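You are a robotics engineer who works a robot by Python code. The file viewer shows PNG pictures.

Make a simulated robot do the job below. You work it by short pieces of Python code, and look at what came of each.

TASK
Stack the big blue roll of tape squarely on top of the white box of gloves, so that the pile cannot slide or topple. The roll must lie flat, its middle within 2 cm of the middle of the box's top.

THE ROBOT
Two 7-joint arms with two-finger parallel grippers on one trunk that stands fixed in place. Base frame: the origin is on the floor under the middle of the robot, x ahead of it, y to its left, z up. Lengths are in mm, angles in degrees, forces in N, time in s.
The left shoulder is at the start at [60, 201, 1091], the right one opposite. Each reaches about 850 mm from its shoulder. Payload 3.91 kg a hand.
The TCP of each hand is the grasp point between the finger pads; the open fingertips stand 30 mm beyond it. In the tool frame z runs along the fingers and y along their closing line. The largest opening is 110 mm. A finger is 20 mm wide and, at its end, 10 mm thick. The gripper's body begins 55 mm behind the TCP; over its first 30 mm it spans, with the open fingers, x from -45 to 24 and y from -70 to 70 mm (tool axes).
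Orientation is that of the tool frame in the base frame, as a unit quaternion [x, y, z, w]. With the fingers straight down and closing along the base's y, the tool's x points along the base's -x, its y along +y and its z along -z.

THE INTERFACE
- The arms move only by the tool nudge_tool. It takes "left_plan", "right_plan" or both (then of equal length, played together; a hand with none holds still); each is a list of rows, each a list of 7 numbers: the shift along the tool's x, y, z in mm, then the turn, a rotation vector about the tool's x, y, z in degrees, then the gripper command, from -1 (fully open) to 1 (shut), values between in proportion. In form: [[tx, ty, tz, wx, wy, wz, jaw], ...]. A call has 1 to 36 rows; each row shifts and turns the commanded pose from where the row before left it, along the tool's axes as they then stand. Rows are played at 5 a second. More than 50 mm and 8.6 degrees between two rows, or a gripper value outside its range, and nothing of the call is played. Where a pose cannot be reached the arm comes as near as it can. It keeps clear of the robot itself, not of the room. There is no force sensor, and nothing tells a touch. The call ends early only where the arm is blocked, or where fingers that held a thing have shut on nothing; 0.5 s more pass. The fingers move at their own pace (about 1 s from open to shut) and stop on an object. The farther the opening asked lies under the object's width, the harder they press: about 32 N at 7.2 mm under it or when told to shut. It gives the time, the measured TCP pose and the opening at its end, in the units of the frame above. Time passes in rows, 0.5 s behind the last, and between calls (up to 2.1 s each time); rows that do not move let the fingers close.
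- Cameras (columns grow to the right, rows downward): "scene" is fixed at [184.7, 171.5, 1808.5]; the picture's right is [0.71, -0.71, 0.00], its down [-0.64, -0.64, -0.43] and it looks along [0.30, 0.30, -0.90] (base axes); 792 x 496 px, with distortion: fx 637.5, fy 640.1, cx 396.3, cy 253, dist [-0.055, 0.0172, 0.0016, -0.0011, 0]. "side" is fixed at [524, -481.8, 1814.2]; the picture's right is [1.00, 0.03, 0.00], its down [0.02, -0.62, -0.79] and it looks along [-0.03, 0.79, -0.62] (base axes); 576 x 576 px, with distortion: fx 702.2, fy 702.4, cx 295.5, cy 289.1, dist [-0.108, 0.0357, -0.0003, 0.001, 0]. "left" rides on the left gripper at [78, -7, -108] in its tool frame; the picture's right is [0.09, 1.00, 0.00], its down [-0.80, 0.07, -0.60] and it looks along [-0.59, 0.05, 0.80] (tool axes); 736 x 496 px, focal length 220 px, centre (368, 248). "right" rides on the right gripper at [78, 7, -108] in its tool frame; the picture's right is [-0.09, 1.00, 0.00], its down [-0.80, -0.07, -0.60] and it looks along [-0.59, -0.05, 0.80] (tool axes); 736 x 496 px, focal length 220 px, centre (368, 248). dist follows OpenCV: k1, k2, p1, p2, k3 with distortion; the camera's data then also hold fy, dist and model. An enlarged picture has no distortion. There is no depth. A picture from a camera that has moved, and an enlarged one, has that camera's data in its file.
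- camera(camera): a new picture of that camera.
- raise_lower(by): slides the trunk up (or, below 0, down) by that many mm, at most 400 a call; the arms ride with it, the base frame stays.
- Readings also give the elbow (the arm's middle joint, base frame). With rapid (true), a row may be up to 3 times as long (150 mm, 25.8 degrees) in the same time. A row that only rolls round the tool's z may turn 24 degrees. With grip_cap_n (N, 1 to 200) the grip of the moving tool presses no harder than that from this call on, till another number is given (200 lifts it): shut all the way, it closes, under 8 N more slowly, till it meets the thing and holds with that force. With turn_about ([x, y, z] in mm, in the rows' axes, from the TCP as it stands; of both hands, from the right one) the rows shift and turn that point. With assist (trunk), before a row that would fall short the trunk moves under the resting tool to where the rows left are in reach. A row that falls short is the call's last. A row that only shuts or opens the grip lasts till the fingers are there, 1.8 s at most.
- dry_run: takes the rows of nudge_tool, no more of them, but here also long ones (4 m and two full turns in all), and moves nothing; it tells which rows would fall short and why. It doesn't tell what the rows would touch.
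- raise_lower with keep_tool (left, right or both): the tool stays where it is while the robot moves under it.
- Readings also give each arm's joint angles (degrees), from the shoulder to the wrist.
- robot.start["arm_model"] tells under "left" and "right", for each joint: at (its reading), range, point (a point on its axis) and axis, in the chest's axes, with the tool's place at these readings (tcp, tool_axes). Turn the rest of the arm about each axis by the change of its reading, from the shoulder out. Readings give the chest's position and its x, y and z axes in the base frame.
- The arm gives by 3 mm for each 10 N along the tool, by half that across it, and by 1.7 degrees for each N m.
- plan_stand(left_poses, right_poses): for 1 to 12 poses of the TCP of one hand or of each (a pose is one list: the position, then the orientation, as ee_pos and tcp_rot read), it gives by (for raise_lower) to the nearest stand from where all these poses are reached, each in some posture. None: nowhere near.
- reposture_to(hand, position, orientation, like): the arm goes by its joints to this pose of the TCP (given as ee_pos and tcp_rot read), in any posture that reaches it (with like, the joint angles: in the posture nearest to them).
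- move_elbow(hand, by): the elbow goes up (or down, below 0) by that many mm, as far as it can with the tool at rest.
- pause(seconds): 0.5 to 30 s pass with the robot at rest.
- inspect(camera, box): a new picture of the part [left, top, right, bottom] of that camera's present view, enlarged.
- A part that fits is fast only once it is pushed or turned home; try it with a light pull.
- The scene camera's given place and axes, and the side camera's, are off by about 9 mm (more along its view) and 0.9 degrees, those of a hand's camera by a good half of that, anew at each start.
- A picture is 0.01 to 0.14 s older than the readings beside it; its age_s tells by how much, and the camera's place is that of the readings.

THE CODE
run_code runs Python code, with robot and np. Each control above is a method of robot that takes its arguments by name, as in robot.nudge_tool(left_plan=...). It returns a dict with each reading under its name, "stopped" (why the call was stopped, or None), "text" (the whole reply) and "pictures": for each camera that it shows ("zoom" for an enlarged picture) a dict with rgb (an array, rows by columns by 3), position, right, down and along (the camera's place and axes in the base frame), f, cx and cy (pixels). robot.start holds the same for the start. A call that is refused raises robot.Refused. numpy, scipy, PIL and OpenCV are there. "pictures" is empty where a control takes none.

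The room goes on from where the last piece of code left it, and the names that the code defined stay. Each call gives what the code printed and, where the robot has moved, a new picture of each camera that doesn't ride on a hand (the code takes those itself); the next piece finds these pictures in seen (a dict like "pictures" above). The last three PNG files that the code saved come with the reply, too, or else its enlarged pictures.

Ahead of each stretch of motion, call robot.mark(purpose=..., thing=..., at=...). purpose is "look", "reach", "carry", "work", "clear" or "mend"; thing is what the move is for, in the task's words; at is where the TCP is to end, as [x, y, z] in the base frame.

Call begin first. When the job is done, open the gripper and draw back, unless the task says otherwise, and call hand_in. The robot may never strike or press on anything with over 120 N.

Request:
begin()

```text
The code runs in /workdir/runs/start0.
time_s: 0.0
left_ee_pos: [292.7, 418.2, 1116.0]
left_tcp_rot: [0.0, 1.0, -0.001, -0.001]
left_width: 109.9
left_joint angles: [26.0, -7.9, -2.0, 106.0, -18.7, 73.1, -23.8]
left_elbow: [20.2, 294.8, 1413.4]
right_ee_pos: [373.2, 53.2, 1200.9]
right_tcp_rot: [-0.001, 1.0, 0.0, -0.001]
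right_width: 109.8
right_joint angles: [-42.7, 29.6, 8.1, 76.4, -16.6, 90.1, 52.6]
right_elbow: [180.6, -195.7, 1404.3]
trunk travel left (down, up): [-535.0, 55.0]
chest position: [1.4, 2.4, 1091.0]
chest axes: [[1.0, 0.0, -0.0011], [0.0, 1.0, -0.001], [0.0011, 0.001, 1.0]]
at 0 s; pictures: scene, side
```

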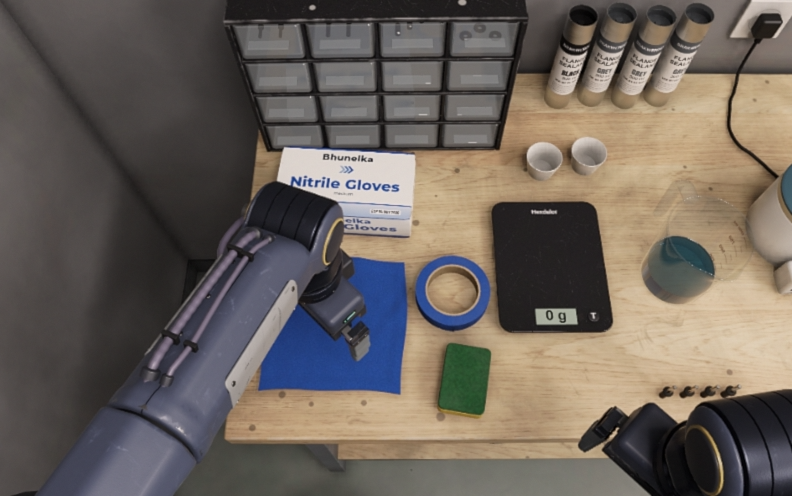

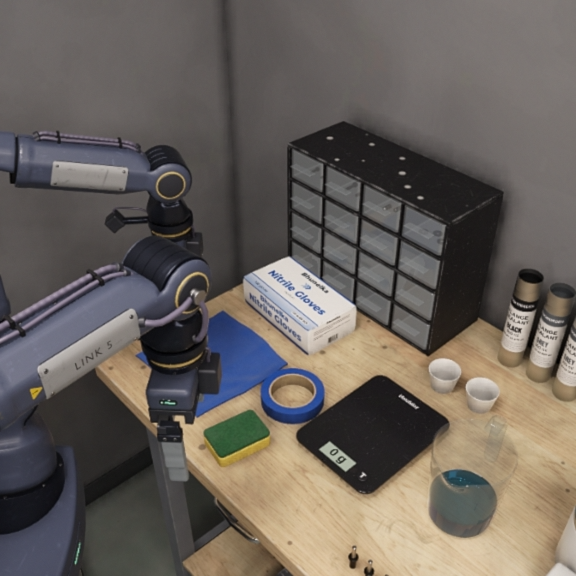

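```python
from PIL import Image
import cv2, json
print(robot.start.keys())
for k,v in robot.start['pictures'].items():
    print(k, {a:b for a,b in v.items() if a!='rgb'})
print(robot.start['arm_model'])
z1=robot.inspect(camera='scene',box=[260,130,520,350])
z2=robot.inspect(camera='side',box=[225,240,385,440])
l=robot.camera(camera='left')
for n,z in (('z1',z1),('z2',z2),('l',l)):
    for k,v in z['pictures'].items():
        print(k, v['rgb'].shape,{a:b for a,b in v.items() if a!='rgb'})
        Image.fromarray(v['rgb']).save(n+'.png')
```

```text
dict_keys(['stopped', 'text', 'time_s', 'left_ee_pos', 'left_tcp_rot', 'left_width', 'left_joint angles', 'left_elbow', 'right_ee_pos', 'right_tcp_rot', 'right_width', 'right_joint angles', 'right_elbow', 'trunk travel left (down, up)', 'chest position', 'chest axes', 'pictures', 'arm_model'])
scene {'position': array([ 184.7,  171.5, 1808.5]), 'right': array([ 0.7071, -0.7071,  0.    ]), 'down': array([-0.638 , -0.638 , -0.4311]), 'along': array([ 0.3048,  0.3048, -0.9023]), 'f': 637.5, 'cx': 396.3, 'cy': 253.0, 'fy': 640.1, 'dist': array([-0.055 ,  0.0172,  0.0016, -0.0011,  0.    ]), 'model': 'radial', 'age_s': 0.068}
right {'position': array([ 295.6,   58.8, 1308.4]), 'right': array([ 0.0872,  0.9962, -0.0023]), 'down': array([ 0.8018, -0.0688,  0.5936]), 'along': array([ 0.5912, -0.0536, -0.8048]), 'f': 220.0, 'cx': 368.0, 'cy': 248.0, 'age_s': 0.027}
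left {'position': array([ 213.6,  413.2, 1224.7]), 'right': array([-8.690e-02,  9.962e-01, -5.000e-04]), 'down': array([0.8012, 0.0702, 0.5942]), 'along': array([ 0.5921,  0.0512, -0.8043]), 'f': 220.0, 'cx': 368.0, 'cy': 248.0, 'age_s': 0.05}
side {'position': array([ 524. , -481.8, 1814.2]), 'right': array([0.9994, 0.0347, 0.    ]), 'down': array([ 0.0214, -0.6167, -0.7869]), 'along': array([-0.0273,  0.7864, -0.6171]), 'f': 702.2, 'cx': 295.5, 'cy': 289.1, 'fy': 702.4, 'dist': array([-0.108 ,  0.0357, -0.0003,  0.001 ,  0.    ]), 'model': 'radial', 'age_s': 0.06}
{'left': {'at': [25.97, -7.94, -1.95, 106.04, -18.74, 73.09, -23.82], 'range': [[-129.0, 129.0], [-84.0, 118.0], [-147.0, 147.0], [2.0, 152.0], [-164.0, 164.0], [-115.0, 115.0], [-172.0, 172.0]], 'point': [[59.0, 145.3, -150.8], [58.8, 200.4, 0.5], [46.1, 228.9, 96.9], [16.4, 295.6, 322.0], [103.9, 334.2, 293.1], [289.6, 416.2, 231.6], [289.7, 416.3, 161.6]], 'axis': [[-0.001, 0.342, 0.9397], [-0.4375, 0.8448, -0.308], [0.1253, -0.2819, -0.9513], [-0.4676, 0.8289, -0.3072], [-0.8756, -0.3866, 0.2896], [-0.4038, 0.9149, 0.0004], [-0.0011, -0.0009, 1.0]], 'slides': [False, False, False, False, False, False, False], 'tcp': [289.8, 416.4, 26.6], 'tool_axes': [[-1.0, 0.0001, -0.0011], [0.0001, 1.0, 0.0009], [0.0011, 0.0009, -1.0]]}, 'right': {'at': [-42.68, 29.59, 8.13, 76.42, -16.65, 90.07, 52.58], 'range': [[-129.0, 129.0], [-84.0, 118.0], [-147.0, 147.0], [2.0, 152.0], [-164.0, 164.0], [-115.0, 115.0], [-172.0, 172.0]], 'point': [[59.0, -147.1, -151.0], [58.8, -202.5, 0.1], [95.5, -200.9, 94.6], [181.1, -197.3, 315.1], [241.8, -117.9, 315.4], [370.6, 50.6, 316.1], [370.7, 50.7, 246.1]], 'axis': [[0.001, 0.3438, -0.9391], [-0.6782, 0.6904, 0.252], [0.362, 0.0154, 0.9321], [-0.7618, 0.5811, 0.2863], [0.6072, 0.7945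, 0.003], [-0.7946, 0.6072, -0.0002], [0.0012, 0.0013, -1.0]], 'slides': [False, False, False, False, False, False, False], 'tcp': [370.8, 50.9, 111.1], 'tool_axes': [[-1.0, -0.0005, -0.0012], [-0.0005, 1.0, 0.0013], [0.0012, 0.0013, -1.0]]}}
zoom (498, 792, 3) {'position': array([ 184.7,  171.5, 1808.5]), 'right': array([ 0.7071, -0.7071,  0.    ]), 'down': array([-0.638 , -0.638 , -0.4311]), 'along': array([ 0.3048,  0.3048, -0.9023]), 'f': 1443.0, 'cx': 410.1, 'cy': 278.8, 'age_s': 0.068}
zoom (576, 576, 3) {'position': array([ 524. , -481.8, 1814.2]), 'right': array([0.9994, 0.0347, 0.    ]), 'down': array([ 0.0214, -0.6167, -0.7869]), 'along': array([-0.0273,  0.7864, -0.6171]), 'f': 2012.2, 'cx': 260.5, 'cy': 140.7, 'age_s': 0.06}
left (496, 736, 3) {'position': array([ 213.6,  413.2, 1224.7]), 'right': array([-8.690e-02,  9.962e-01, -5.000e-04]), 'down': array([0.8012, 0.0702, 0.5942]), 'along': array([ 0.5921,  0.0512, -0.8043]), 'f': 220.0, 'cx': 368.0, 'cy': 248.0, 'age_s': 0.05}
at 0 s; pictures: z1.png, z2.png, l.png
```

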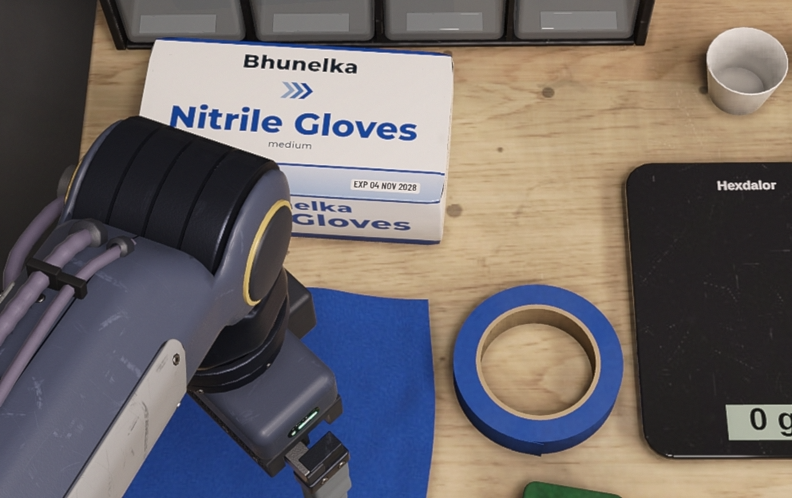

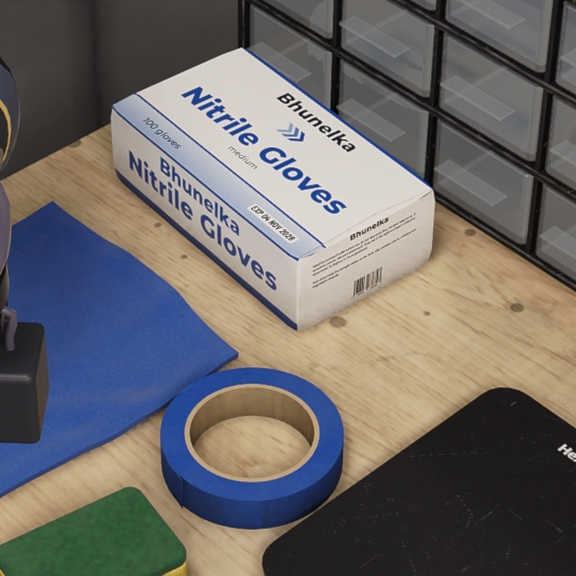

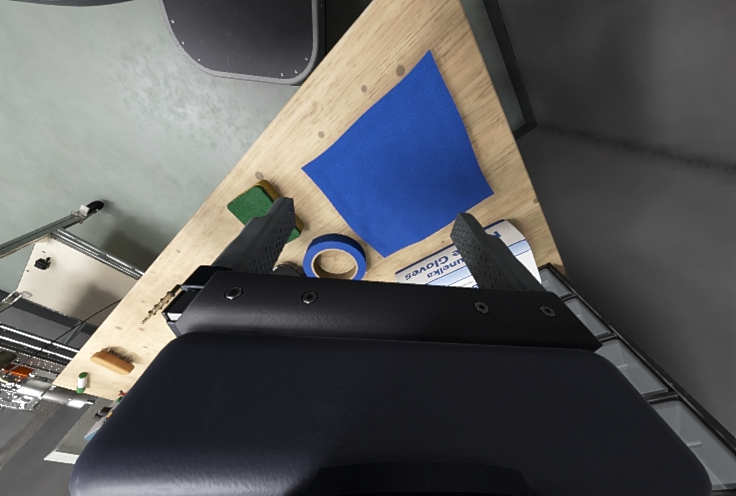

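```python
P={}
def grab(name,cam,box=None):
    if box is None:
        r=robot.camera(camera=cam); v=r['pictures'][cam]
    else:
        r=robot.inspect(camera=cam,box=box); v=r['pictures']['zoom']
    P[name]=v
    Image.fromarray(v['rgb']).save(name+'.png')
    print(name,v['rgb'].shape,{a:b for a,b in v.items() if a!='rgb'})
    return v
P['z1']=z1['pictures']['zoom'];P['z2']=z2['pictures']['zoom'];P['l']=l['pictures']['left']
grab('a1','scene',[400,245,510,340])
grab('a2','side',[250,355,340,440])
grab('r','right')
```

```text
a1 (498, 792, 3) {'position': array([ 184.7,  171.5, 1808.5]), 'right': array([ 0.7071, -0.7071,  0.    ]), 'down': array([-0.638 , -0.638 , -0.4311]), 'along': array([ 0.3048,  0.3048, -0.9023]), 'f': 3350.4, 'cx': 86.5, 'cy': 41.9, 'age_s': 0.068}
a2 (576, 576, 3) {'position': array([ 524. , -481.8, 1814.2]), 'right': array([0.9994, 0.0347, 0.    ]), 'down': array([ 0.0214, -0.6167, -0.7869]), 'along': array([-0.0273,  0.7864, -0.6171]), 'f': 4471.4, 'cx': 291.4, 'cy': -405.1, 'age_s': 0.06}
r (496, 736, 3) {'position': array([ 295.6,   58.8, 1308.4]), 'right': array([ 0.0872,  0.9962, -0.0023]), 'down': array([ 0.8018, -0.0688,  0.5936]), 'along': array([ 0.5912, -0.0536, -0.8048]), 'f': 220.0, 'cx': 368.0, 'cy': 248.0, 'age_s': 0.027}
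at 0 s; pictures: a1.png, a2.png, r.png
```

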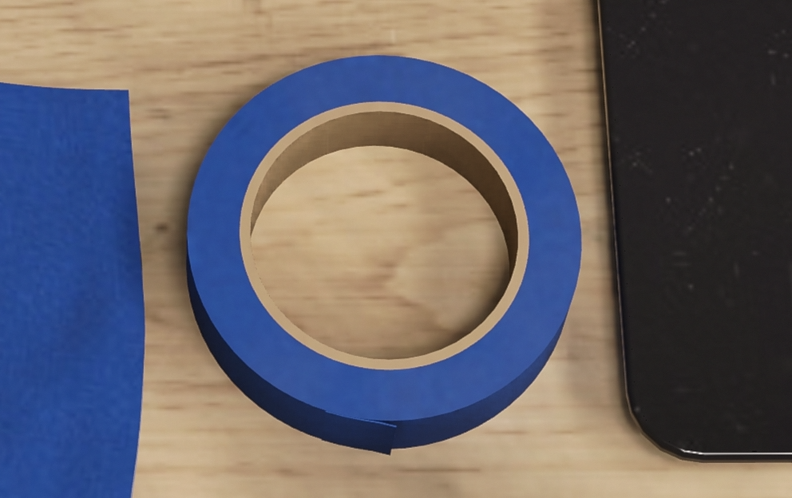

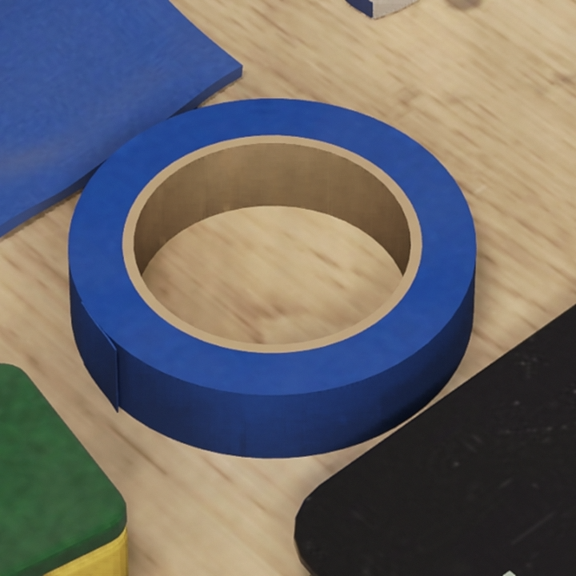

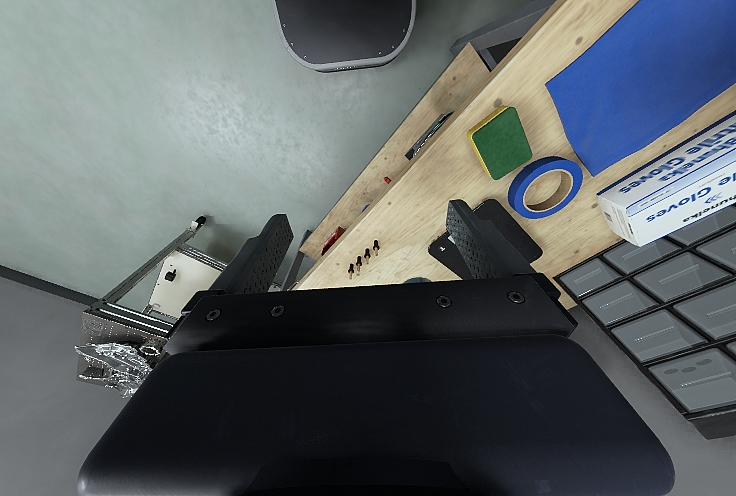

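```python
grab('b1','scene',[265,135,435,250])
grab('b2','side',[235,245,365,365])
grab('r2','right',[490,60,736,260])
```

```text
b1 (498, 792, 3) {'position': array([ 184.7,  171.5, 1808.5]), 'right': array([ 0.7071, -0.7071,  0.    ]), 'down': array([-0.638 , -0.638 , -0.4311]), 'along': array([ 0.3048,  0.3048, -0.9023]), 'f': 2760.6, 'cx': 597.2, 'cy': 511.2, 'age_s': 0.068}
b2 (576, 576, 3) {'position': array([ 524. , -481.8, 1814.2]), 'right': array([0.9994, 0.0347, 0.    ]), 'down': array([ 0.0214, -0.6167, -0.7869]), 'along': array([-0.0273,  0.7864, -0.6171]), 'f': 3103.8, 'cx': 268.0, 'cy': 217.5, 'age_s': 0.06}
r2 (496, 736, 3) {'position': array([ 295.6,   58.8, 1308.4]), 'right': array([ 0.0872,  0.9962, -0.0023]), 'down': array([ 0.8018, -0.0688,  0.5936]), 'along': array([ 0.5912, -0.0536, -0.8048]), 'f': 545.7, 'cx': -176.6, 'cy': 466.2, 'age_s': 0.027}
at 0 s; pictures: b1.png, b2.png, r2.png
```

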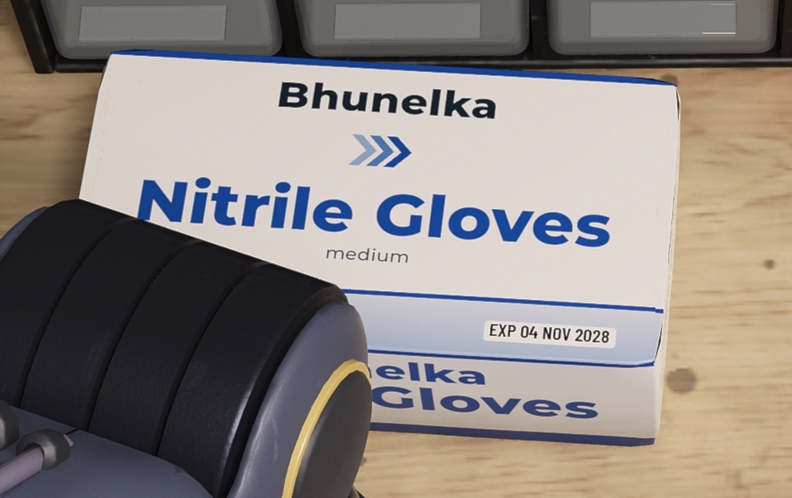

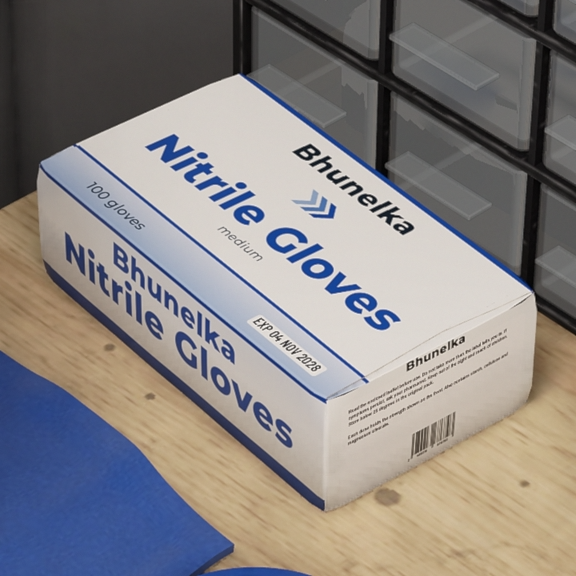

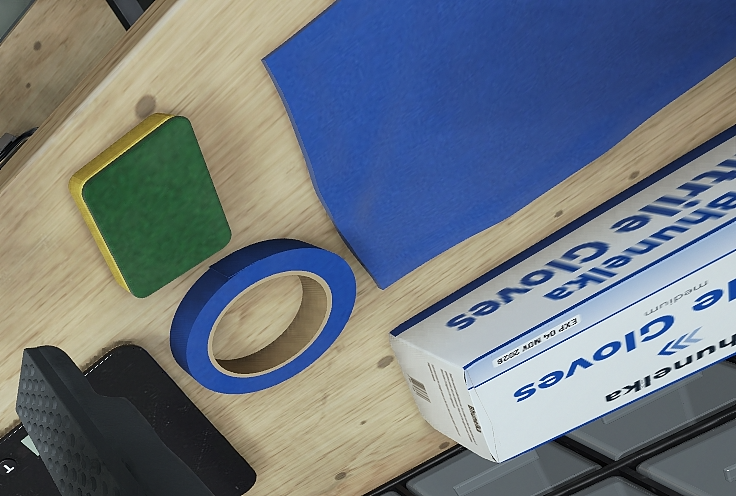

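```python
grab('l2','left',[280,140,540,300])
grab('c1','scene',[210,0,550,170])
grab('c2','side',[270,110,520,370])
```

```text
l2 (496, 736, 3) {'position': array([ 213.6,  413.2, 1224.7]), 'right': array([-8.690e-02,  9.962e-01, -5.000e-04]), 'down': array([0.8012, 0.0702, 0.5942]), 'along': array([ 0.5921,  0.0512, -0.8043]), 'f': 622.9, 'cx': 249.1, 'cy': 327.3, 'age_s': 0.05}
c1 (498, 792, 3) {'position': array([ 184.7,  171.5, 1808.5]), 'right': array([ 0.7071, -0.7071,  0.    ]), 'down': array([-0.638 , -0.638 , -0.4311]), 'along': array([ 0.3048,  0.3048, -0.9023]), 'f': 1465.4, 'cx': 433.6, 'cy': 602.6, 'age_s': 0.068}
c2 (576, 576, 3) {'position': array([ 524. , -481.8, 1814.2]), 'right': array([0.9994, 0.0347, 0.    ]), 'down': array([ 0.0214, -0.6167, -0.7869]), 'along': array([-0.0273,  0.7864, -0.6171]), 'f': 1532.7, 'cx': 66.9, 'cy': 397.2, 'age_s': 0.06}
at 0 s; pictures: l2.png, c1.png, c2.png
```

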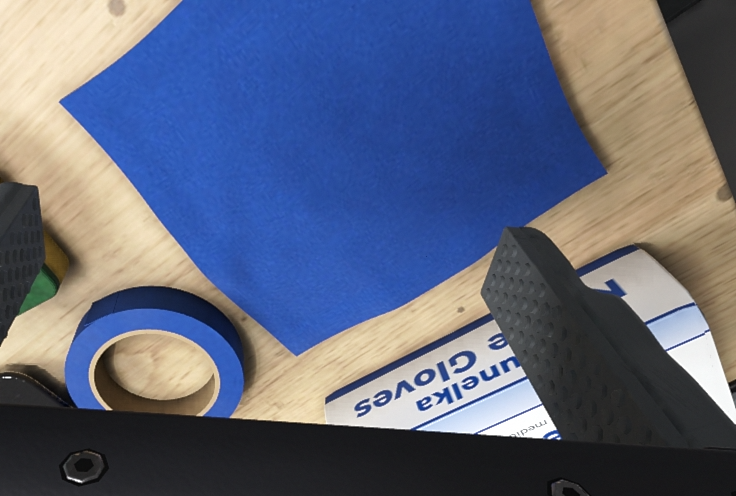

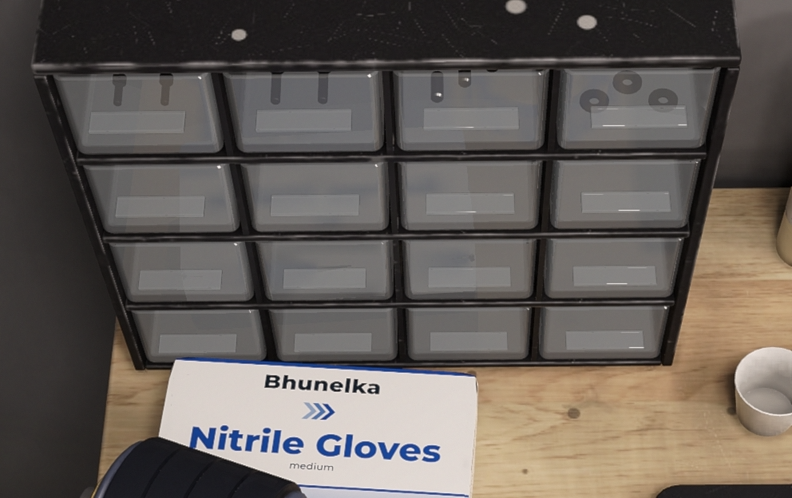

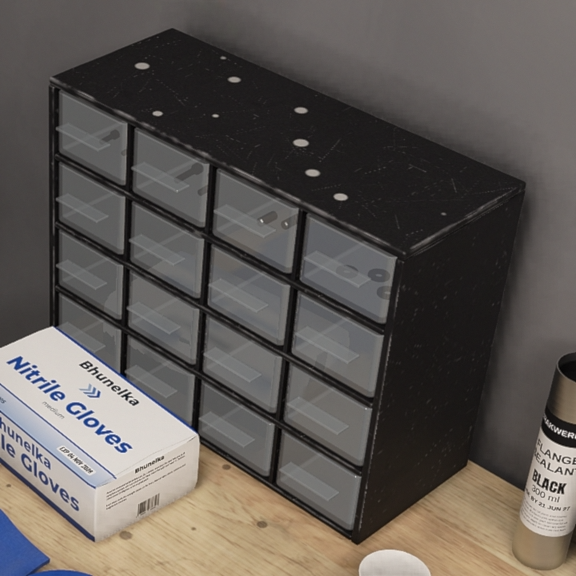

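```python
from scipy.optimize import least_squares
from scipy.spatial.transform import Rotation as R
P['scene']=robot.start['pictures']['scene'];P['side']=robot.start['pictures']['side']
camof={'z1':'scene','a1':'scene','b1':'scene','c1':'scene','scene':'scene','z2':'side','a2':'side','b2':'side','c2':'side','side':'side','l':'left','l2':'left','r':'right','r2':'right'}
cams=['scene','side','left','right']
corr={c:np.zeros(6) for c in cams}
def pose(n,cr=None):
    v=P[n]; c=(cr or corr)[camof[n]]
    M=np.stack([v['right'],v['down'],v['along']],1)
    return v['position']+M@c[:3], M@R.from_rotvec(np.radians(c[3:])).as_matrix()
def proj(n,X,cr=None):
    v=P[n];p,M=pose(n,cr); q=(np.asarray(X,float)-p)@M
    x=q[...,0]/q[...,2];y=q[...,1]/q[...,2]
    if 'dist' in v:
        k1,k2,p1,p2,k3=v['dist'];r2=x*x+y*y;f=1+k1*r2+k2*r2*r2
        x,y=x*f+2*p1*x*y+p2*(r2+2*x*x),y*f+p1*(r2+2*y*y)+2*p2*x*y
    return np.stack([v['f']*x+v['cx'],v.get('fy',v['f'])*y+v['cy']],-1)
def ray(n,uv,cr=None):
    v=P[n];p,M=pose(n,cr)
    K=np.array([[v['f'],0,v['cx']],[0,v.get('fy',v['f']),v['cy']],[0,0,1]])
    xy=cv2.undistortPoints(np.array([[uv]],float),K,np.array(v.get('dist',np.zeros(5))))[0,0]
    d=M@np.array([*xy,1]);return p,d/np.linalg.norm(d)
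def onz(n,uv,z):
    p,d=ray(n,uv);return p+d*(z-p[2])/d[2]
def tri(o):
    A=np.zeros((3,3));b=np.zeros(3)
    for n,uv in o.items():
        p,d=ray(n,uv);Q=np.eye(3)-np.outer(d,d);A+=Q;b+=Q@p
    return np.linalg.solve(A,b)
F={'cl1':{'a1':(128.5,90.5),'a2':(242,66),'r2':(383,289),'l2':(297,355)},
'cl2':{'scene':(400,393),'l2':(60,101),'r2':(264,59)},
'cl3':{'l2':(607,173),'z2':(52,202)},
'k1':{'b1':(682,380),'b2':(387,497),'r2':(384,361)},
'k2':{'b1':(769,264),'b2':(526,484),'r2':(362,424)},
'k3':{'z1':(548,92),'z2':(517,307),'r2':(341,476)},
'k4':{'scene':(441,417),'r2':(146,105),'l':(259,176)},
'k5':{'z2':(157,225),'l2':(460,310),'r2':(558,214)},
'bnr_b':{'b1':(654,444),'b2':(325,510),'r2':(391,334),'l2':(326,399)},
'bfr':{'b1':(677,84),'b2':(533,291),'r2':(498,462)},
'bfl':{'b1':(110,51),'b2':(241,74)},
'bnr':{'b1':(655,365),'b2':(327,399),'r2':(463,369)},
'chev':{'b1':(411,152),'b2':(336,214),'r2':(657,354)},
'cabTL':{'c1':(33,66),'c2':(51,80)},'cabTR':{'c1':(740,60),'c2':(405,254)},'cabBR':{'c1':(671,364),'c2':(357,543)},
'd1':{'c1':(239,35),'c2':(157,114)},'d2':{'c1':(587,22),'c2':(341,197)},'d3':{'c1':(516,6),'c2':(312,173)},
'tab':{'a1':(391,454),'a2':(118,411)},
}
np.set_printoptions(precision=1,suppress=True)
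def BA(F,flat=('k1','k2','k3','k4','k5')):
    global corr
    names=list(F)
    x0=np.concatenate([np.concatenate([corr[c] for c in cams])]+[tri(F[k]) for k in names])
    def res(x):
        cr={c:x[6*i:6*i+6] for i,c in enumerate(cams)};X=x[24:].reshape(-1,3);r=[]
        for c in cams:
            s=np.array([5,5,7,.55,.55,.55])*(1 if c in('scene','side') else .55)
            r+=list(cr[c]/s)
        for k,Xk in zip(names,X):
            for n,uv in F[k].items():
                r+=list((proj(n,Xk,cr)-uv)/1.3)
        zs=np.array([X[names.index(k)][2] for k in flat]);r+=list((zs-zs.mean())/.3)
        return np.array(r)
    s=least_squares(res,x0,loss='soft_l1')
    corr={c:s.x[6*i:6*i+6] for i,c in enumerate(cams)}
    X=dict(zip(names,s.x[24:].reshape(-1,3)))
    for c in cams: print(c,np.round(corr[c],2).tolist())
    for k in names: print(k,X[k],{n:np.round(proj(n,X[k])-uv,1).tolist() for n,uv in F[k].items()})
    return X
X=BA(F)
```

```text
scene [-9.64, 1.3, -2.08, -0.3, -0.45, 0.36]
side [-2.37, -0.14, -1.92, 0.25, -0.21, -0.4]
left [-1.42, -0.34, 3.49, 0.03, -0.1, -0.22]
right [0.99, 1.88, -0.06, -0.08, 0.1, 0.17]
cl1 [470.4 464.8 902.8] {'a1': [-0.8, 0.3], 'a2': [0.1, -0.0], 'r2': [-0.6, 0.6], 'l2': [-0.3, 0.8]}
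cl2 [318.9 323.9 900.7] {'scene': [-0.1, 2.3], 'l2': [0.2, 0.4], 'r2': [0.1, -0.0]}
cl3 [330.2 614.2 901.6] {'l2': [-0.2, -0.3], 'z2': [0.3, -0.3]}
k1 [534.9 501.6 898.7] {'b1': [0.0, 0.8], 'b2': [0.3, -0.3], 'r2': [0.7, 0.9]}
k2 [594.7 512.7 898.7] {'b1': [1.5, -0.2], 'b2': [-0.4, -0.5], 'r2': [0.6, -1.4]}
k3 [655.  521.5 898.8] {'z1': [-0.1, 0.1], 'z2': [0.2, -0.1], 'r2': [-0.1, -0.2]}
k4 [336.7 260.3 898.7] {'scene': [-0.2, 1.2], 'r2': [0.2, 0.3], 'l': [0.1, 0.1]}
k5 [426.8 563.2 898.8] {'z2': [25.6, 30.8], 'l2': [0.7, -0.5], 'r2': [0.1, -0.7]}
bnr_b [508.1 490.1 900.9] {'b1': [-0.0, -0.8], 'b2': [-0.3, -0.7], 'r2': [-1.6, -0.7], 'l2': [-0.7, -0.5]}
bfr [595.7 565.  963.9] {'b1': [-0.4, 0.4], 'b2': [0.3, -0.2], 'r2': [-0.2, 0.7]}
bfl [460.9 725.9 961.2] {'b1': [-0.0, 0.1], 'b2': [0.1, -0.1]}
bnr [507.9 489.9 963.1] {'b1': [0.5, -1.2], 'b2': [-0.8, 1.2], 'r2': [0.6, -0.4]}
chev [507.6 613.  965. ] {'b1': [-0.0, -1.3], 'b2': [-2.8, 1.4], 'r2': [-0.1, 0.9]}
cabTL [ 456.6  783.5 1192.9] {'c1': [-0.1, 0.4], 'c2': [0.5, -0.5]}
cabTR [ 736.2  500.4 1195.3] {'c1': [0.0, -0.2], 'c2': [-0.1, 0.2]}
cabBR [735.3 497.8 901.7] {'c1': [-0.1, 0.3], 'c2': [0.2, -0.2]}
d1 [ 551.5  714.4 1196.7] {'c1': [-0.0, 0.2], 'c2': [0.2, -0.3]}
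d2 [ 696.3  580.  1197. ] {'c1': [-0.0, 0.1], 'c2': [0.1, -0.1]}
d3 [ 676.7  617.  1197.4] {'c1': [-0.1, 0.4], 'c2': [0.4, -0.4]}
tab [443.4 333.4 899.2] {'a1': [0.0, -0.0], 'a2': [-0.0, 0.0]}
at 0 s; pictures: none, as the robot has not moved
```

```python
del F['k5']['z2']
X=BA(F)
# roll circles
edges={'a1':{'o':[(187,235),(582,240),(380,55),(385,421)],'c':[(239,232),(529,238),(382,101),(385,370)],'i':[(249.5,232),(518,238),(382,110.5),(385,359)],'ib':[(372,146)],'ob':[(420,448)]},
'a2':{'o':[(68,246),(476,246),(272,98),(272,395)],'c':[(122,244),(423,244),(272,135),(272,353)],'i':[(134,244),(411,244),(272,143),(272,344)],'ib':[(272,205)],'ob':[(272,458)]},
'r2':{'o':[(355,290),(240,393),(186,352)],'c':[(332,303),(245,377),(208,347),(292,270)]},
'l2':{'o':[(65,370),(244,380),(155,308)],'c':[(89,372),(221,380),(155,329)]}}
def rres(x):
    r=[]
    for n,e in edges.items():
        for k,pts in e.items():
            z=x[3] if k.endswith('b') else x[2]
            rad={'o':x[4],'c':x[5],'i':x[6]}[k[0]]
            for uv in pts: r.append(np.linalg.norm(onz(n,uv,z)[:2]-x[:2])-rad)
    return r
s=least_squares(rres,[480,380,925,899,55,40,38]);print('roll',s.x,np.array(s.fun))
roll=s.x
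zt=964
cs=[onz('b2',uv,zt) for uv in [(39,163),(241,74),(534,290),(327,399)]]
print(np.array(cs),np.mean(cs,0),[np.linalg.norm(cs[i]-cs[i-1]) for i in range(4)])
print('scale',[onz('scene',uv,915) for uv in [(492,203),(597,203),(613,330),(500,332)]])
print('sponge',[onz('scene',uv,928) for uv in [(447,343),(492,349),(484,415),(438,408)]])
print('handles',tri({'c1':(257,111),'c2':(133,166)}),tri({'c1':(424,109),'c2':(214,212)}),tri({'c1':(424,129),'c2':(214,212)}),tri({'c1':(257,131),'c2':(133,166)}))
```

```text
scene [-7.1, 1.07, -3.19, -0.37, -0.62, 0.42]
side [-1.01, 0.45, -2.16, 0.31, -0.34, -0.25]
left [-2.04, -0.28, 3.19, 0.03, -0.14, -0.17]
right [1.73, 1.16, -0.46, -0.11, 0.1, 0.17]
cl1 [468.6 463.5 905.2] {'a1': [-0.7, 0.3], 'a2': [0.3, 0.0], 'r2': [-0.1, 0.3], 'l2': [-0.4, 0.6]}
cl2 [318.2 323.5 902.4] {'scene': [0.0, 1.6], 'l2': [0.2, 0.3], 'r2': [0.1, -0.1]}
cl3 [328.8 610.8 906. ] {'l2': [-0.2, -0.3], 'z2': [0.3, -0.3]}
k1 [533.  500.5 900.5] {'b1': [-0.1, 0.8], 'b2': [0.6, -0.0], 'r2': [0.8, 0.5]}
k2 [592.6 511.6 900.4] {'b1': [1.3, -0.2], 'b2': [-0.3, -0.5], 'r2': [0.6, -1.6]}
k3 [652.8 520.3 900.5] {'z1': [-0.2, 0.0], 'z2': [0.2, -0.2], 'r2': [-0.3, -0.3]}
k4 [335.9 260.2 900.5] {'scene': [-0.3, 0.6], 'r2': [0.1, 0.2], 'l': [0.0, 0.1]}
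k5 [426.2 561.7 900.5] {'l2': [0.7, -0.3], 'r2': [-0.7, 0.0]}
bnr_b [506.2 488.8 903.2] {'b1': [0.1, -0.8], 'b2': [-0.3, -0.8], 'r2': [-1.2, -0.9], 'l2': [-0.6, -0.6]}
bfr [593.8 563.6 965.7] {'b1': [-0.4, 0.5], 'b2': [0.3, -0.1], 'r2': [-0.0, 1.0]}
bfl [459.1 724.  963.8] {'b1': [-0.0, 0.1], 'b2': [0.1, -0.1]}
bnr [506.2 488.6 965. ] {'b1': [0.5, -1.1], 'b2': [-0.7, 1.6], 'r2': [0.8, -0.4]}
chev [506.2 611.9 966.3] {'b1': [-0.0, -1.3], 'b2': [-2.1, 2.4], 'r2': [0.1, 0.9]}
cabTL [ 455.7  781.4 1195. ] {'c1': [-0.1, 0.3], 'c2': [0.4, -0.4]}
cabTR [ 734.9  498.9 1196.2] {'c1': [0.0, -0.2], 'c2': [-0.2, 0.2]}
cabBR [733.  496.5 903.1] {'c1': [-0.1, 0.3], 'c2': [0.3, -0.3]}
d1 [ 550.4  712.4 1198.4] {'c1': [-0.0, 0.2], 'c2': [0.2, -0.2]}
d2 [ 695.   578.3 1198.1] {'c1': [-0.0, 0.1], 'c2': [0.1, -0.1]}
d3 [ 675.4  615.2 1198.6] {'c1': [-0.1, 0.3], 'c2': [0.3, -0.4]}
tab [441.6 332.3 901.5] {'a1': [-0.0, 0.0], 'a2': [0.0, -0.0]}
roll [481.5 373.9 925.1 900.6  56.   41.2  37.9] [-0.   0.  -0.  -0.1 -0.  -0.2  0.1 -0.3  0.3  0.   0.4 -0.2 -0.2  0.5
 -0.1 -0.3  0.1 -0.4 -0.1  0.   0.  -0.4 -0.1  0.   0.2 -0.4  0.1 -0.2
 -0.9 -0.3  0.7 -0.3  0.2  0.1 -0.2  0.4  0.1  0.6  0.4  0.4  0.2]
[[370.2 649.1 964. ]
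 [459.1 723.6 964. ]
 [594.3 566.2 964. ]
 [506.4 490.7 964. ]] [482.5 607.4 964. ] [np.float64(208.9053632485868), np.float64(116.02081062058069), np.float64(207.38680009299776), np.float64(115.92687589723754)]
scale [array([639.2, 432.8, 915. ]), array([758.8, 311.7, 915. ]), array([603.9, 164.5, 915. ]), array([484.5, 281.6, 915. ])]
sponge [array([414.3, 323.5, 928. ]), array([452.9, 271.6, 928. ]), array([375.3, 217.7, 928. ]), array([337.9, 269.2, 928. ])]
handles [ 533.6  685.7 1165.6] [ 602.   618.4 1162.9] [ 598.4  613.3 1161.1] [ 530.   680.7 1163.7]
at 0 s; pictures: none, as the robot has not moved
```

```python
st=robot.start
def cur(r): return np.array(r['left_ee_pos'],float),R.from_quat(r['left_tcp_rot'])
def rows_from(p,Rm,poses):
    out=[]
    for q,Q,j in poses:
        out.append([*map(float,Rm.inv().apply(q-p)),*map(float,np.degrees((Rm.inv()*Q).as_rotvec())),float(j)]);p,Rm=q,Q
    return out
def jaw(w): return 1-2*w/110
def down(ax):
    a=np.radians(ax);x=np.array([np.cos(a),np.sin(a),0]);z=np.array([0,0,-1.]);return R.from_matrix(np.stack([x,np.cross(z,x),z],1))
def ease(n,a=0.3):
    t=(np.arange(n)+.5)/n;v=np.minimum(1,np.minimum(t,1-t)/a);return np.cumsum(v)/v.sum()
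def bez(pts,n,a=0.3):
    pts=np.array(pts,float);t=np.linspace(0,1,400)[:,None];q=[p[None]+0*t for p in pts]
    while len(q)>1:q=[(1-t)*u+t*v for u,v in zip(q,q[1:])]
    q=q[0];s=np.r_[0,np.cumsum(np.linalg.norm(np.diff(q,axis=0),axis=1))]
    e=ease(n,a);return np.stack([np.interp(e*s[-1],s,q[:,i]) for i in range(3)],1),e
def show(r):
    print(r['stopped'],{k:r[k] for k in ('time_s','left_ee_pos','left_tcp_rot','left_width','left_joint angles','left_elbow','chest position')})
u=np.array([np.cos(np.radians(195)),np.sin(np.radians(195)),0]);RG=down(105)
G=np.array([*roll[:2],934.5])+46.3*u
boxc=np.mean([onz('b2',uv,965.3) for uv in [(39,163),(241,74),(534,290),(327,399)]],0)
PL=np.array([*boxc[:2],1000])+46.3*u
print(G,boxc,PL)
p0,R0=cur(st)
pre=G+[0,0,55]
d=robot.dry_run(left_plan=rows_from(p0,R0,[(pre,RG,.1),(G,RG,.1),(G+[0,0,105],RG,1),(PL+[0,0,40],RG,1),(PL,RG,1),(PL+[0,0,80],RG,0),(PL+[-100,-130,120],RG,0)]))
print(d['text'])
pts,e=bez([p0,p0+[70,-28,-15],pre+[0,0,70],pre],13,0.25)
rv=(R0.inv()*RG).as_rotvec()
rows=rows_from(p0,R0,[(q,R0*R.from_rotvec(rv*s),-1+(jaw(48)+1)*s) for q,s in zip(pts,e)])
print(np.array(rows));print(robot.dry_run(left_plan=rows)['text'])
```

```text
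[436.8 361.9 934.5] [482.6 605.7 965.3] [ 437.8  593.7 1000. ]
every row is in reach
[[ -3.1  -1.2   0.7  -0.   -0.    1.2  -1. ]
 [ -9.3  -3.5   2.2  -0.   -0.    3.5  -0.9]
 [-15.7  -4.8   4.4  -0.   -0.    5.9  -0.8]
 [-20.6  -3.9   6.9  -0.   -0.    7.7  -0.7]
 [-20.4  -1.1   8.5  -0.   -0.    7.7  -0.6]
 [-19.5   1.6  10.2  -0.   -0.    7.7  -0.5]
 [-18.    4.   12.2  -0.   -0.    7.7  -0.4]
 [-15.6   5.8  14.5  -0.   -0.    7.7  -0.3]
 [-12.3   6.5  17.1  -0.   -0.    7.7  -0.1]
 [ -8.1   5.8  19.7  -0.   -0.    7.7  -0. ]
 [ -3.    2.9  16.4  -0.   -0.    5.9   0.1]
 [ -0.6   0.7  10.1  -0.   -0.    3.5   0.1]
 [ -0.    0.1   3.4  -0.   -0.    1.2   0.1]]
every row is in reach
at 0 s; pictures: scene, side
```

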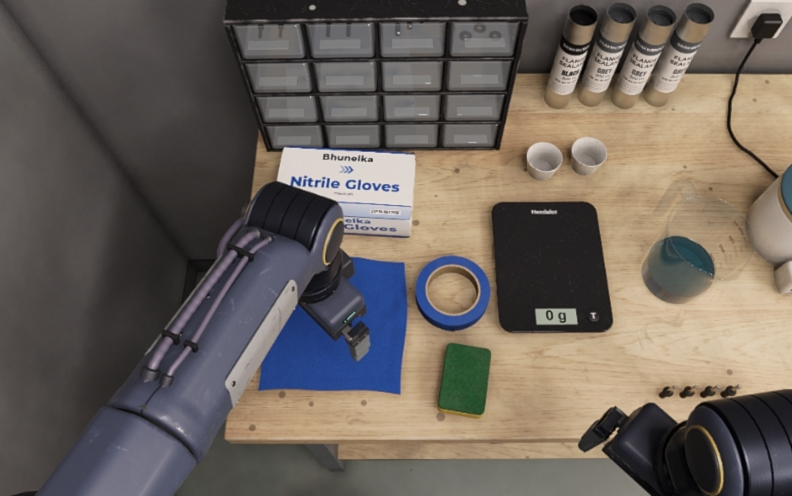

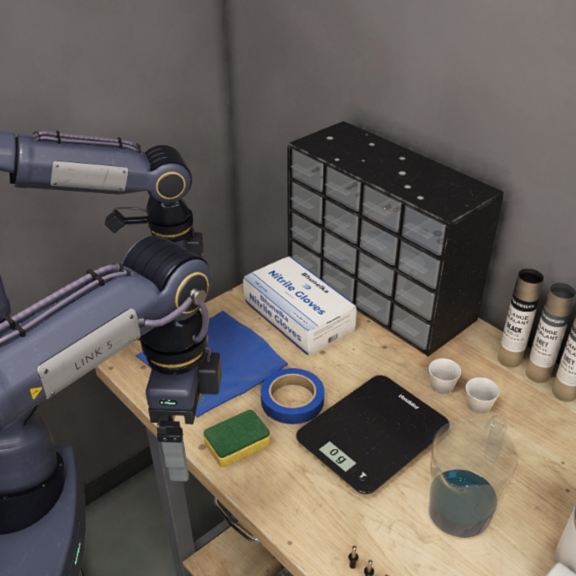

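```python
robot.mark(purpose='reach',thing='big blue roll of tape',at=G.tolist())
r=robot.nudge_tool(left_plan=rows);show(r)
camof.update(h1='left',s1='side',t1='scene')
grab('h1','left',[190,60,550,320]);grab('s1','side',[200,270,370,440])
def circ(c,rad,z): 
    t=np.linspace(0,2*np.pi,48,endpoint=False);return np.stack([c[0]+rad*np.cos(t),c[1]+rad*np.sin(t),0*t+z],1)
def overlay(n,sets):
    im=P[n]['rgb'].copy()
    for pts,col in sets:
        for q in proj(n,np.atleast_2d(pts)): cv2.circle(im,(int(round(q[0]*8)),int(round(q[1]*8))),10,col,-1,cv2.LINE_AA,3)
    Image.fromarray(im).save(n+'.png')
def tips(r):
    p,Rm=cur(r);w=r['left_width']/2
    return p+Rm.apply([[sx*10,sy*(w+t),30] for sx in(-1,1) for sy in(-1,1) for t in(0,10)])
for n in('h1','s1'): overlay(n,[(circ(roll,56,roll[2]),(255,0,0)),(circ(roll,38,roll[2]),(255,0,0)),(tips(r),(0,255,0))])
```

```text
None {'time_s': 3.6, 'left_ee_pos': [435.5, 361.2, 990.5], 'left_tcp_rot': [0.609, 0.793, 0.001, 0.0], 'left_width': 47.2, 'left_joint angles': [22.2, 21.4, 6.7, 99.8, -26.5, 56.0, -76.6], 'left_elbow': [173.6, 351.8, 1370.5], 'chest position': [1.9, 2.4, 1091.0]}
h1 (496, 736, 3) {'position': array([ 408.1,  436.2, 1099.5]), 'right': array([0.9, 0.3, 0. ]), 'down': array([ 0.3, -0.8,  0.6]), 'along': array([ 0.2, -0.6, -0.8]), 'f': 419.8, 'cx': 364.2, 'cy': 358.6, 'age_s': 0.05}
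s1 (576, 576, 3) {'position': array([ 524. , -481.8, 1814.2]), 'right': array([1., 0., 0.]), 'down': array([ 0. , -0.6, -0.8]), 'along': array([-0. ,  0.8, -0.6]), 'f': 2363.7, 'cx': 323.7, 'cy': 64.4, 'age_s': 0.094}
at 4 s; pictures: scene, side, h1.png, s1.png
```

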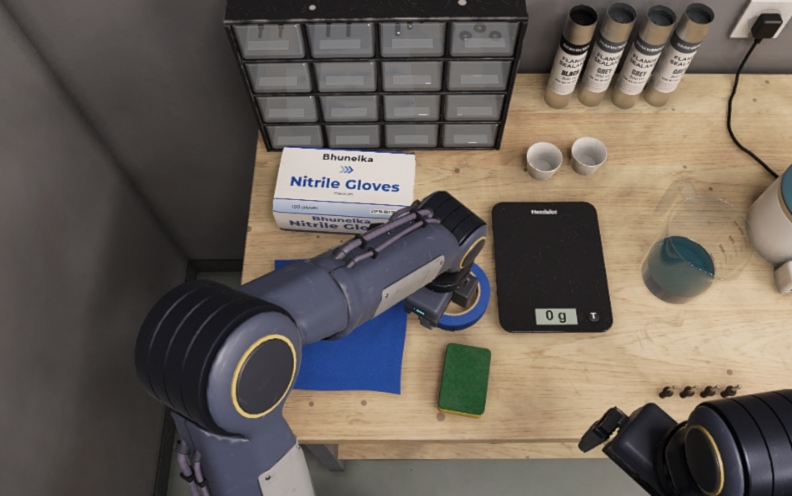

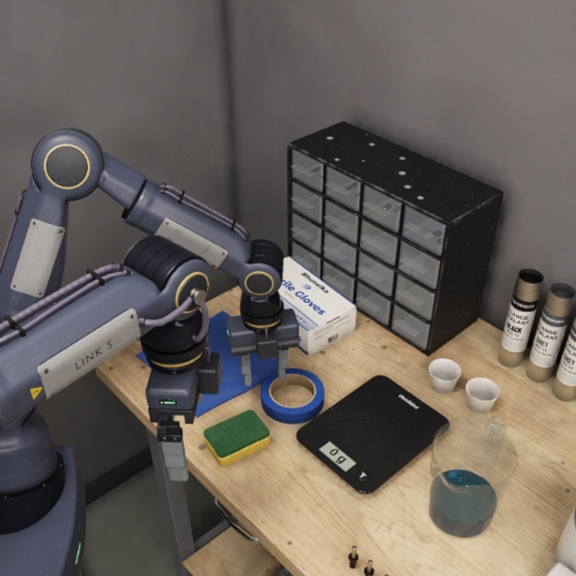

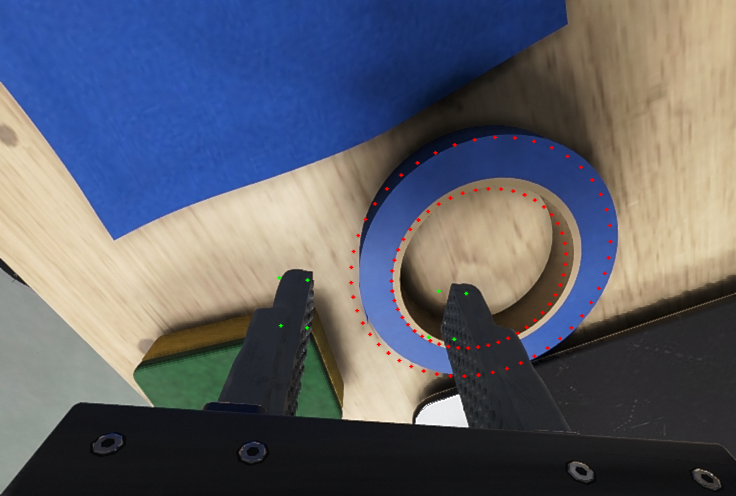

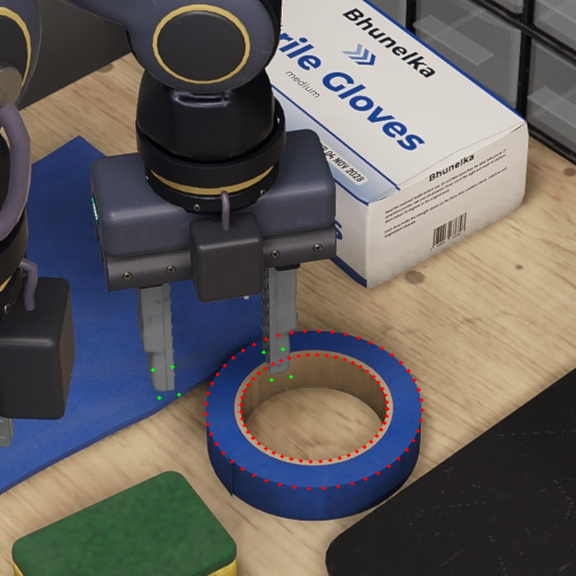

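```python
camof.update(h2='left',s2='side',t2='scene')
grab('h2','left',[310,170,450,270]);grab('s2','side',[220,330,316,426]);grab('t2','scene',[262,135,428,240])
```

```text
h2 (496, 736, 3) {'position': array([ 408.1,  436.2, 1099.5]), 'right': array([0.9, 0.3, 0. ]), 'down': array([ 0.3, -0.8,  0.6]), 'along': array([ 0.2, -0.6, -0.8]), 'f': 1091.4, 'cx': 308.5, 'cy': 386.9, 'age_s': 0.05}
s2 (576, 576, 3) {'position': array([ 524. , -481.8, 1814.2]), 'right': array([1., 0., 0.]), 'down': array([ 0. , -0.6, -0.8]), 'along': array([-0. ,  0.8, -0.6]), 'f': 4181.5, 'cx': 452.9, 'cy': -243.6, 'age_s': 0.094}
t2 (498, 792, 3) {'position': array([ 184.7,  171.5, 1808.5]), 'right': array([ 0.7, -0.7,  0. ]), 'down': array([-0.6, -0.6, -0.4]), 'along': array([ 0.3,  0.3, -0.9]), 'f': 3018.6, 'cx': 639.6, 'cy': 559.4, 'age_s': 0.035}
at 4 s; pictures: h2.png, s2.png, t2.png
```

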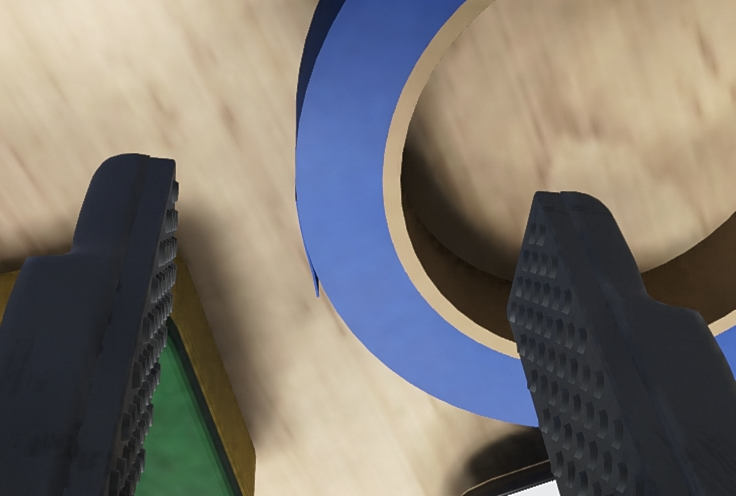

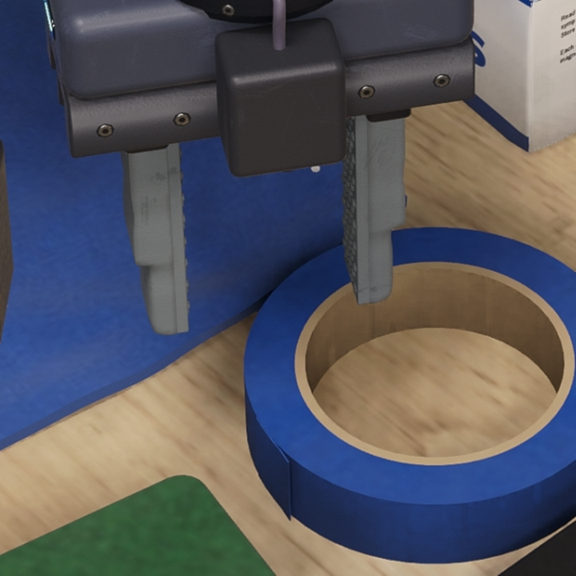

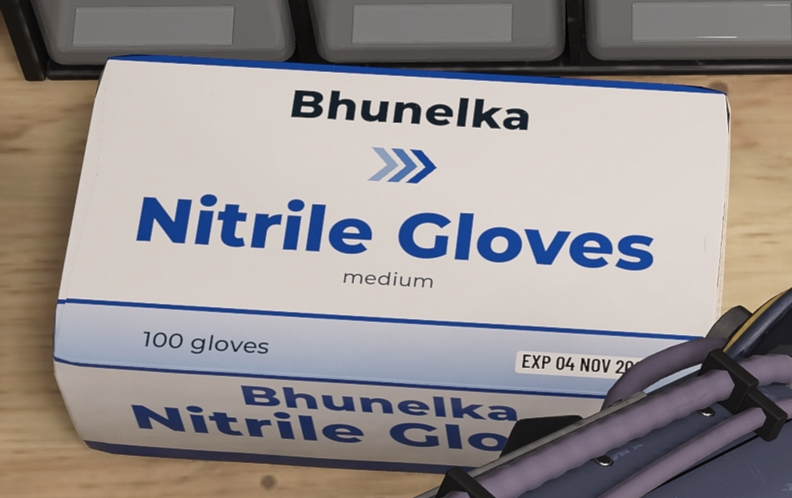

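```python
F['cl1']['h1']=(568,24);F['cl2']['h1']=(114,239);F['tab']['h2']=(318,297)
F['tab'].pop('h2');F['tabtop']={'h2':(318,297),'a1':(396,427),'a2':(116,348)}
F['k5']['t2']=(268,483);F['bnl']={'t2':(54,360),'b2':(39,163)}
pT,RT=cur(r);wT=r['left_width']/2
tipobs=[('h2',(1,-1),(175,159)),('h2',(1,1),(536,191)),('h2',(-1,1),(507,317)),('s2',(-1,-1),(188,331)),('s2',(-1,1),(357,304))]
def BA2(flat=('k1','k2','k3','k4','k5')):
    global corr
    names=list(F)
    x0=np.concatenate([np.concatenate([corr[c] for c in cams])]+[[9,0.5,30]]+[tri(F[k]) for k in names])
    def res(x):
        cr={c:x[6*i:6*i+6] for i,c in enumerate(cams)};t=x[24:27];X=x[27:].reshape(-1,3);rr=list((t-[9,.5,30])/[1.5,1,1])
        for c in cams:
            s=np.array([5,5,7,.55,.55,.55])*(1 if c in('scene','side') else .55);rr+=list(cr[c]/s)
        for k,Xk in zip(names,X):
            for n,uv in F[k].items(): rr+=list((proj(n,Xk,cr)-uv)/(2 if n in('l2','r2') else 1.3))
        for n,(sx,sy),uv in tipobs: rr+=list((proj(n,pT+RT.apply([sx*t[0],sy*(wT+t[1]),t[2]]),cr)-uv)/2)
        zs=np.array([X[names.index(k)][2] for k in flat]);rr+=list((zs-zs.mean())/.3)
        return np.array(rr)
    s=least_squares(res,x0,loss='soft_l1')
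    corr={c:s.x[6*i:6*i+6] for i,c in enumerate(cams)}
    X=dict(zip(names,s.x[27:].reshape(-1,3)));print(s.x[24:27],s.fun[-15:-5]*2)
    for c in cams: print(c,np.round(corr[c],2).tolist())
    for k in names: print(k,X[k],{n:np.round(proj(n,X[k])-uv,1).tolist() for n,uv in F[k].items()})
    return X
X=BA2()
edges['h1']={'o':[(618,232),(500,134),(359,275)],'c':[(503,178),(581,248),(393,275)]}
s=least_squares(rres,roll);print('roll',s.x,np.array(s.fun));roll=s.x
print('box',np.mean([X[k] for k in('bfr','bfl','bnr','bnl')],0))
```

```text
[10.1  0.7 29.9] [-0.5  0.9  0.  -0.3 -0.7 -0.1  0.6  0.4  0.8  0. ]
scene [-8.27, 0.54, 1.76, -0.46, -0.36, 0.6]
side [-1.73, 3.08, 0.45, 0.29, -0.23, -0.17]
left [-5.71, 2.43, 7.22, 0.31, 0.03, -0.11]
right [0.62, 2.76, 1.2, 0.12, -0.02, 0.28]
cl1 [470.3 460.7 904.2] {'a1': [-0.7, 0.5], 'a2': [0.5, -0.4], 'r2': [-1.2, 0.6], 'l2': [-0.7, 0.7], 'h1': [-0.1, 0.1]}
cl2 [319.9 321.8 904. ] {'scene': [0.1, 1.5], 'l2': [-0.8, -0.5], 'r2': [1.6, 0.8], 'h1': [0.3, -0.2]}
cl3 [331.4 607.8 905.1] {'l2': [-0.4, -0.7], 'z2': [0.3, -0.4]}
k1 [534.7 497.5 899.3] {'b1': [-0.6, 0.7], 'b2': [0.9, 0.0], 'r2': [-0.1, 0.7]}
k2 [594.  508.3 899.3] {'b1': [0.5, -0.3], 'b2': [-0.3, -0.3], 'r2': [0.1, -1.6]}
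k3 [654.1 516.7 899.3] {'z1': [-0.5, 0.0], 'z2': [0.3, 0.1], 'r2': [-0.8, -0.3]}
k4 [337.5 259.1 899.3] {'scene': [-0.3, 0.5], 'r2': [0.0, 1.1], 'l': [0.3, -0.7]}
k5 [427.1 571.8 899.2] {'l2': [21.4, -0.7], 'r2': [18.1, -3.4], 't2': [82.5, 0.0]}
bnr_b [507.9 485.8 902. ] {'b1': [-0.1, -0.4], 'b2': [-0.1, -0.4], 'r2': [-2.5, -0.8], 'l2': [-1.2, -0.5]}
bfr [595.3 559.7 964.9] {'b1': [-0.3, 0.4], 'b2': [0.2, -0.3], 'r2': [-0.5, 1.0]}
bfl [461.7 719.4 963.3] {'b1': [-0.1, 0.2], 'b2': [0.3, -0.2]}
bnr [507.7 485.6 964.2] {'b1': [0.3, -1.1], 'b2': [-0.9, 0.8], 'r2': [0.4, -0.6]}
chev [507.9 607.7 966.4] {'b1': [0.1, -1.5], 'b2': [-2.5, 1.1], 'r2': [-0.2, 1.2]}
cabTL [ 458.2  776.7 1193.3] {'c1': [-0.1, 0.3], 'c2': [0.4, -0.4]}
cabTR [ 735.8  495.8 1193.8] {'c1': [0.1, -0.3], 'c2': [-0.3, 0.4]}
cabBR [733.7 492.3 902.6] {'c1': [-0.1, 0.2], 'c2': [0.2, -0.2]}
d1 [ 552.4  708.4 1196.4] {'c1': [-0.0, 0.1], 'c2': [0.1, -0.1]}
d2 [ 696.2  574.9 1195.8] {'c1': [0.0, -0.1], 'c2': [-0.1, 0.1]}
d3 [ 676.7  611.6 1196.4] {'c1': [-0.0, 0.2], 'c2': [0.2, -0.2]}
tab [443.1 330.4 900.1] {'a1': [-0.1, 0.3], 'a2': [0.2, -0.1]}
tabtop [442.9 330.7 924.3] {'h2': [0.6, 0.2], 'a1': [-0.2, -0.1], 'a2': [-0.9, 0.3]}
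bnl [373.  642.9 965. ] {'t2': [0.0, -0.1], 'b2': [-0.1, 0.1]}
roll [482.9 371.7 924.  899.3  55.8  41.   37.8] [ 0.   0.1 -0.  -0.2  0.1 -0.1  0.2 -0.2  0.3  0.   0.3 -0.3 -0.2  0.4
 -0.  -0.2 -0.1 -0.1  0.   0.1 -0.1 -0.1 -0.1  0.  -0.1 -0.2  0.1 -0.1
 -0.3 -0.2  0.7  0.3  0.4  0.  -0.   0.1  0.2  0.   0.1  0.5 -0.3 -0.6
  0.3  0.1 -0.2 -0.6 -0.1]
box [484.4 601.9 964.3]
at 4 s; pictures: none, as the robot has not moved
```

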